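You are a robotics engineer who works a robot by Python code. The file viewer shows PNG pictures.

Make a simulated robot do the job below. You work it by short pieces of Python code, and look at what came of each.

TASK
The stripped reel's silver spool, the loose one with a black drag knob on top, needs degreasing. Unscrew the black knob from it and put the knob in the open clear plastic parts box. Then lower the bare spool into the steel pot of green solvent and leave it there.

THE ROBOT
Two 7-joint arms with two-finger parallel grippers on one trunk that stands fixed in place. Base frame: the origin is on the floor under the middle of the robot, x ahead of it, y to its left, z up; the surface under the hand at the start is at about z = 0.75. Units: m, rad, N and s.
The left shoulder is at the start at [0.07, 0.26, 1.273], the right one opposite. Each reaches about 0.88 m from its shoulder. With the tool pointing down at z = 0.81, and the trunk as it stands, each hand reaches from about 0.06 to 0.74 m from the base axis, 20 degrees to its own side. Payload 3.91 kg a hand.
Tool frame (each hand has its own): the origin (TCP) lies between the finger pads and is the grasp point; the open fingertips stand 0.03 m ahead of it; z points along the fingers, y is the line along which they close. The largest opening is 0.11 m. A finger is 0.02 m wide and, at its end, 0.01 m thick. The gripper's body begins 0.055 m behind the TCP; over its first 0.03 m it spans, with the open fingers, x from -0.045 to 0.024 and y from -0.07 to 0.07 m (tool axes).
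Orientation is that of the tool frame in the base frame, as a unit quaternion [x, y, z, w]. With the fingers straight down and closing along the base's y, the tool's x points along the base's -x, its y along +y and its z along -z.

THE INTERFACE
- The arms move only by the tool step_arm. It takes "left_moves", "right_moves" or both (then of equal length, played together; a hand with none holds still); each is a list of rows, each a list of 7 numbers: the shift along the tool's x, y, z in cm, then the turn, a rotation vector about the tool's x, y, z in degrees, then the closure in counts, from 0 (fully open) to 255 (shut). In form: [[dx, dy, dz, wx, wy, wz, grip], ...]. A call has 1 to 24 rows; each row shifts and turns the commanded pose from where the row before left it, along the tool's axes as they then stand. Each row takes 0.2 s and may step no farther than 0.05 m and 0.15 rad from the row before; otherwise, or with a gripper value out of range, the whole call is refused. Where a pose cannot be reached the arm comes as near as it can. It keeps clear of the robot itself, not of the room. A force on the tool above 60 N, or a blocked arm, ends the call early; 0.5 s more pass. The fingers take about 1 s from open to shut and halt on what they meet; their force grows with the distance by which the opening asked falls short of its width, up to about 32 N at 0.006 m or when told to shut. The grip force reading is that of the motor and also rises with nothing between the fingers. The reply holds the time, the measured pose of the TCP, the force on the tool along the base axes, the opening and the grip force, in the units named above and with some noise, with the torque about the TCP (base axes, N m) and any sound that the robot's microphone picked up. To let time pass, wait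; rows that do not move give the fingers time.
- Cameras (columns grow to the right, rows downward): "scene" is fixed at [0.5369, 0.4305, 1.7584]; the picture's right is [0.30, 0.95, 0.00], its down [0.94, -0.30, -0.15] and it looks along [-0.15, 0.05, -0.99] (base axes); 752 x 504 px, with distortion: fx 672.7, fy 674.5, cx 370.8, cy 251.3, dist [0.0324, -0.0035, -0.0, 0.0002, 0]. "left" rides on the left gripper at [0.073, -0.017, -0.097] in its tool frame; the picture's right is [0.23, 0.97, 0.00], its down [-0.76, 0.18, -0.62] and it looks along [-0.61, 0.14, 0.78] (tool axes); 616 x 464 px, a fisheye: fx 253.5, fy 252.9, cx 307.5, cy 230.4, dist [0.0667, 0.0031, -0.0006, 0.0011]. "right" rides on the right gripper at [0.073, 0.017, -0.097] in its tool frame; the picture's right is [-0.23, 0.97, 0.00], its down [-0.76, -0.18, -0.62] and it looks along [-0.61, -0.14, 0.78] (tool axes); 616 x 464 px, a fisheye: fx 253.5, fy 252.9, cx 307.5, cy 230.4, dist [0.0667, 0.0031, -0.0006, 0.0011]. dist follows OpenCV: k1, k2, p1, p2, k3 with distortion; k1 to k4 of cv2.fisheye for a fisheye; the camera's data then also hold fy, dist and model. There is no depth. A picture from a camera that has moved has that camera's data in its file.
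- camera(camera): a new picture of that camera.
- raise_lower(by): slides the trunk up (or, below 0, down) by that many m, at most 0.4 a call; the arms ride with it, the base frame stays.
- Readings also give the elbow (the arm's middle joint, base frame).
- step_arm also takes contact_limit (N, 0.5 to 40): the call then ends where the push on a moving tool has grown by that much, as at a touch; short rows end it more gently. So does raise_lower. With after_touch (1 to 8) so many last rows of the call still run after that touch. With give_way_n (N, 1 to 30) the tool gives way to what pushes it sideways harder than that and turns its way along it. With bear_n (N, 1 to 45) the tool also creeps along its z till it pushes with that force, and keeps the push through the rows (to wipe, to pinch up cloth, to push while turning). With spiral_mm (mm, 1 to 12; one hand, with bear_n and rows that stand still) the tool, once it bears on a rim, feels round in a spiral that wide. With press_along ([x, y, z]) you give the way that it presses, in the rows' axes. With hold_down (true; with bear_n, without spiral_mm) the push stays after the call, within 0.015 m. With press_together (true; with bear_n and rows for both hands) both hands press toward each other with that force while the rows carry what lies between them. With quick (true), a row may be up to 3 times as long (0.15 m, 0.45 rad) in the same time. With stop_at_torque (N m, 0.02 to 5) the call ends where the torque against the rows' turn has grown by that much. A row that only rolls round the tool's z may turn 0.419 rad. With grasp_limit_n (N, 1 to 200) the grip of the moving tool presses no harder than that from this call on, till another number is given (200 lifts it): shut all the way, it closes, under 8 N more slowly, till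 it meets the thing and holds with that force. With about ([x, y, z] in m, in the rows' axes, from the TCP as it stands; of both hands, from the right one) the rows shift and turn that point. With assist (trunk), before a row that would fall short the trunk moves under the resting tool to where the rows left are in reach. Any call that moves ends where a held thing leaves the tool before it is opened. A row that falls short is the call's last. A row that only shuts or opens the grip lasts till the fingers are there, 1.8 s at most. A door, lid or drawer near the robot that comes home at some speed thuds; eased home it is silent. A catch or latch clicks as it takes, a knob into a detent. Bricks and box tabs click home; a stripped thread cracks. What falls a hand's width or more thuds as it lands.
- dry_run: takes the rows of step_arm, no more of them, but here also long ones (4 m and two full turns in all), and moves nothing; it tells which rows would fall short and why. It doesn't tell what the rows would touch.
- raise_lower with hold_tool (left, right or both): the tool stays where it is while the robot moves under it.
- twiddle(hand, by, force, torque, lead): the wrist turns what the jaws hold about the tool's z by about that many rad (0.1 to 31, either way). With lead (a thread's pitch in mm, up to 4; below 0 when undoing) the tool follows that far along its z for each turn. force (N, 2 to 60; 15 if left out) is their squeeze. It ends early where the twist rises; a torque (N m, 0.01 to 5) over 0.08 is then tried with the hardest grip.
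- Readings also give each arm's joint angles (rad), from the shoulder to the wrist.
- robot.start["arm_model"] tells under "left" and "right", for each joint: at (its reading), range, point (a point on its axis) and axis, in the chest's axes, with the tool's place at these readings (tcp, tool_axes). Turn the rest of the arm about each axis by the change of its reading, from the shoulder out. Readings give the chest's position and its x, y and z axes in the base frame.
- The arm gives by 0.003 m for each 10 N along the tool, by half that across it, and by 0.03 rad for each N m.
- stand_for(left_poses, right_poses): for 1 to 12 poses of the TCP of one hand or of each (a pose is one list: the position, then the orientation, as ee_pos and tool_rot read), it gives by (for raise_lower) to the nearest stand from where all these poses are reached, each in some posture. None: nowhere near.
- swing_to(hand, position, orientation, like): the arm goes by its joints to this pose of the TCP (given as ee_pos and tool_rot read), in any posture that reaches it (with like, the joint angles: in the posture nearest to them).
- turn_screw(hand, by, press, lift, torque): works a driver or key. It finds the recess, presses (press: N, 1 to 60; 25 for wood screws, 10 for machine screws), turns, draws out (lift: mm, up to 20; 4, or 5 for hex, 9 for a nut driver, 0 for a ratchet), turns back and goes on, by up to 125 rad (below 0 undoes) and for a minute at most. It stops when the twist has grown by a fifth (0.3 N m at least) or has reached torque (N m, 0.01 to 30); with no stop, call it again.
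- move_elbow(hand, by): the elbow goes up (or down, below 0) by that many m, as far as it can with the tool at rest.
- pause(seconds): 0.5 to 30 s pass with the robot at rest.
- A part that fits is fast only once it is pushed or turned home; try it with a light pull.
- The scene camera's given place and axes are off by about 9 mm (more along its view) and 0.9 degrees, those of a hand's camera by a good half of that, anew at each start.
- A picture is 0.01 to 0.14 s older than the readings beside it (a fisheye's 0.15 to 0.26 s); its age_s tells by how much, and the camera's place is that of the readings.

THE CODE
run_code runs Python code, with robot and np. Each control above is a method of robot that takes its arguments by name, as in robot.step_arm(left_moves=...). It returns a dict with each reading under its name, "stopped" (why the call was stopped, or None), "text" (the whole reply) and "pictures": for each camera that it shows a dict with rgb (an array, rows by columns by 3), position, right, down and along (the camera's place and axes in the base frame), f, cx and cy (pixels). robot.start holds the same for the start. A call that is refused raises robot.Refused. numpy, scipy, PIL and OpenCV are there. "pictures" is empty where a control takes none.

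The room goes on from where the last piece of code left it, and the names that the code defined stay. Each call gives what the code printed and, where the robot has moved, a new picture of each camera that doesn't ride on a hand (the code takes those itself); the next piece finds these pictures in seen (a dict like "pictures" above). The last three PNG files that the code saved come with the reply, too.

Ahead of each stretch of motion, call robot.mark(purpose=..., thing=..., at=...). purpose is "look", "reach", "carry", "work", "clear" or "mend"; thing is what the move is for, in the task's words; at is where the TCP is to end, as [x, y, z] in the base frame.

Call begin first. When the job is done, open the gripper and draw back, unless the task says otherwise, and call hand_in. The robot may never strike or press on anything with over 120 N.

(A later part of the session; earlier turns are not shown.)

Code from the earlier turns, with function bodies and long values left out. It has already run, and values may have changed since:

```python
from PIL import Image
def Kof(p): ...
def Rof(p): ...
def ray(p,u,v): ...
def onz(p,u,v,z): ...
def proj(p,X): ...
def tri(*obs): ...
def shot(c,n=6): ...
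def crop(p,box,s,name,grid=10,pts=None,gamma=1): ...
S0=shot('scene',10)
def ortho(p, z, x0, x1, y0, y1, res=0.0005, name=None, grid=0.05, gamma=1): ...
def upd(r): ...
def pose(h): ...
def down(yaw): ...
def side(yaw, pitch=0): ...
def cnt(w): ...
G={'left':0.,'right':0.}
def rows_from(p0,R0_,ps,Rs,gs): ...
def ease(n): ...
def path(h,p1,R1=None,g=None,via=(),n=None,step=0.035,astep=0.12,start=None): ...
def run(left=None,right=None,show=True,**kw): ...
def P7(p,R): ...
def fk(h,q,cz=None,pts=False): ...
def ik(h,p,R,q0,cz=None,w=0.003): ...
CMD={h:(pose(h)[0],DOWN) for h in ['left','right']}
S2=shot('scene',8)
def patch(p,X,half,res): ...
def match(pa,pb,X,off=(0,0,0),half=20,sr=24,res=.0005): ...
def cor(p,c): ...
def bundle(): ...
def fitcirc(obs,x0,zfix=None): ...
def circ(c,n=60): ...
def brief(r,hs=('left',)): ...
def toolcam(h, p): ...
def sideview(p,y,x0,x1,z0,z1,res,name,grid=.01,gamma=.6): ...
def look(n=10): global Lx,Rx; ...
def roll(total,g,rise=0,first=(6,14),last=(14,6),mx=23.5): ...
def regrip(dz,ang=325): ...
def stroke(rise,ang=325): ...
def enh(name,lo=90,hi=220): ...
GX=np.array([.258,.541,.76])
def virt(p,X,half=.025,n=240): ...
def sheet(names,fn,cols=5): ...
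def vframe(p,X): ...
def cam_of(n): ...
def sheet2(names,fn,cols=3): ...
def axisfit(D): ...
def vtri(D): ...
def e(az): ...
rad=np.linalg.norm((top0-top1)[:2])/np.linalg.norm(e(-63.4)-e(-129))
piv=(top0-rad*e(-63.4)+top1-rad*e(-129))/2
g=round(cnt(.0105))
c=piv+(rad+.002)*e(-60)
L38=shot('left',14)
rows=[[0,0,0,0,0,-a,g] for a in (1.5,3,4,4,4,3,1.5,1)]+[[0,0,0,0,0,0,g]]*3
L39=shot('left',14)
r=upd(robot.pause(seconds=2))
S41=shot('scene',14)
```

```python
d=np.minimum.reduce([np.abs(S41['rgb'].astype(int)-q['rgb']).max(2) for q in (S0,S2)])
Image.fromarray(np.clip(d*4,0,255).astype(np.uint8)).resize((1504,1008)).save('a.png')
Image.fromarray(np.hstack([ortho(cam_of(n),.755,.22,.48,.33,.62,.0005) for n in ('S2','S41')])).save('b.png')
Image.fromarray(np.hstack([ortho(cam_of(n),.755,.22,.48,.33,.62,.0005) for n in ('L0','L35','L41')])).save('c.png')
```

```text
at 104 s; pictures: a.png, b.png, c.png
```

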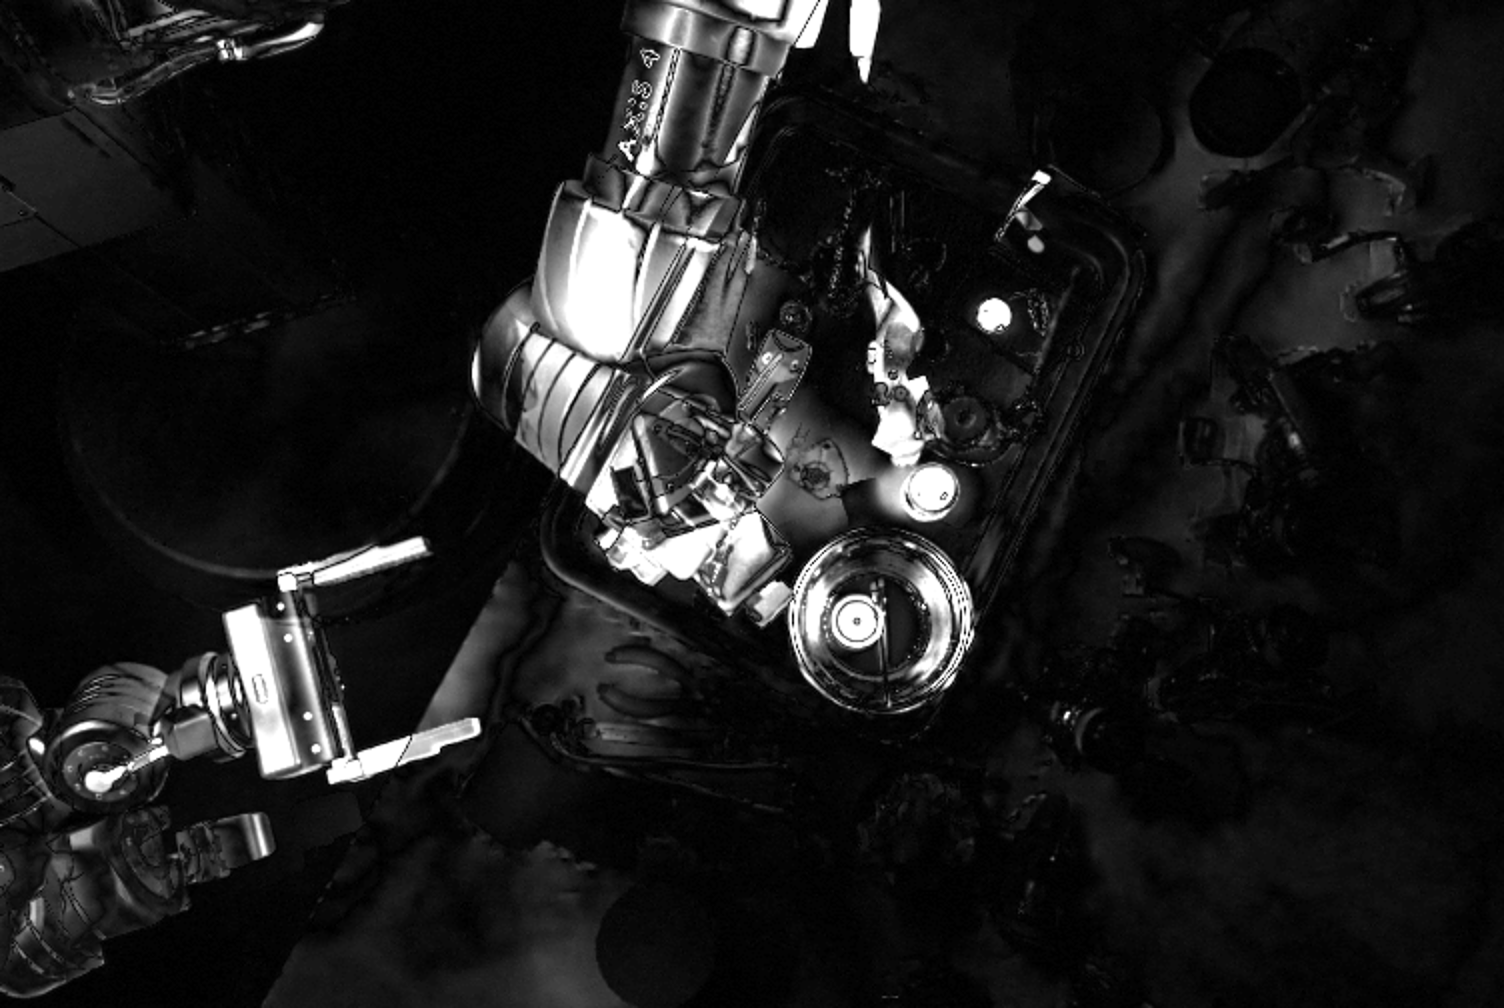

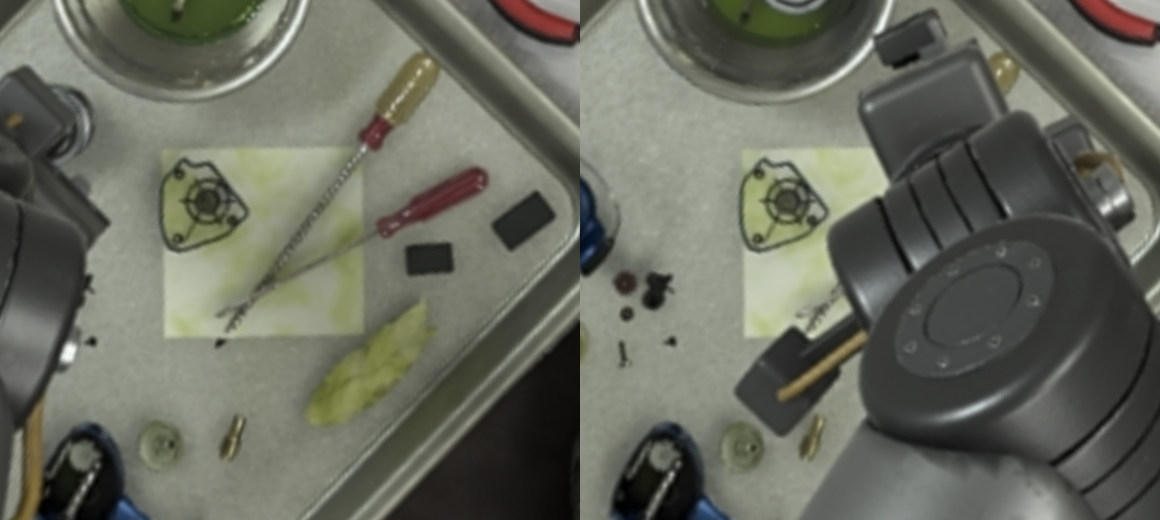

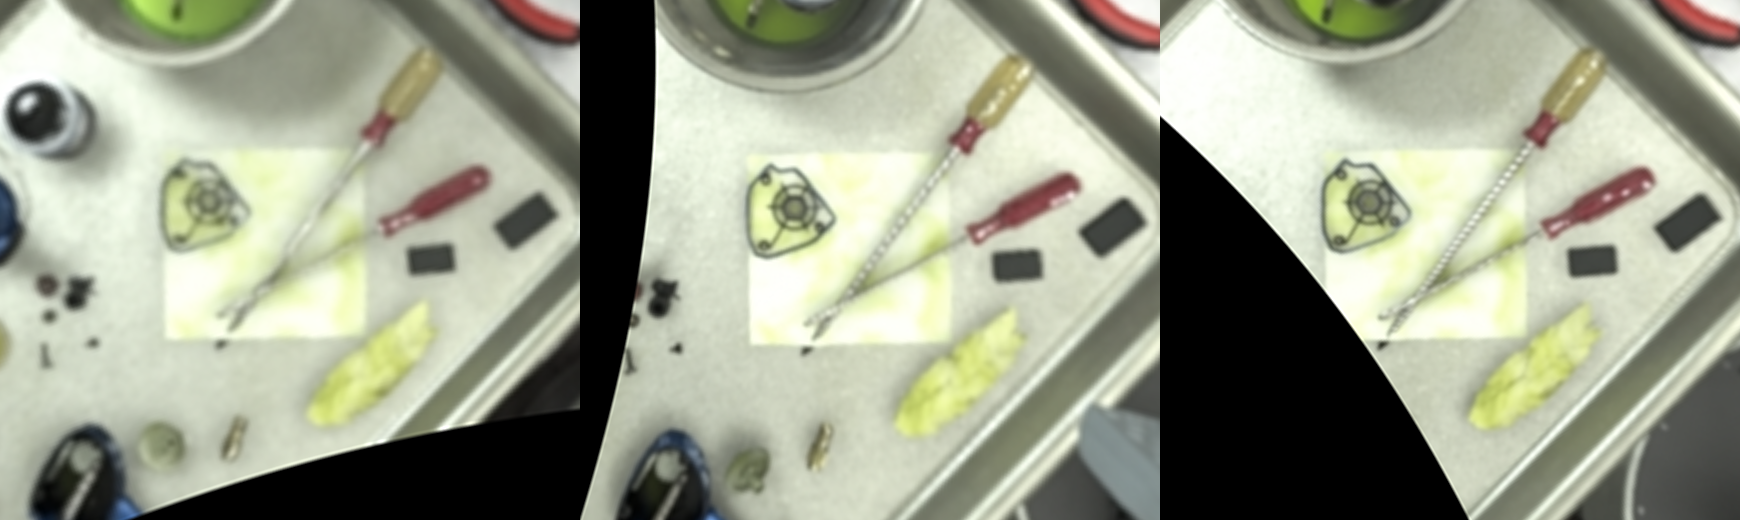

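Request:
hand_in()

```text
Handed in.
```

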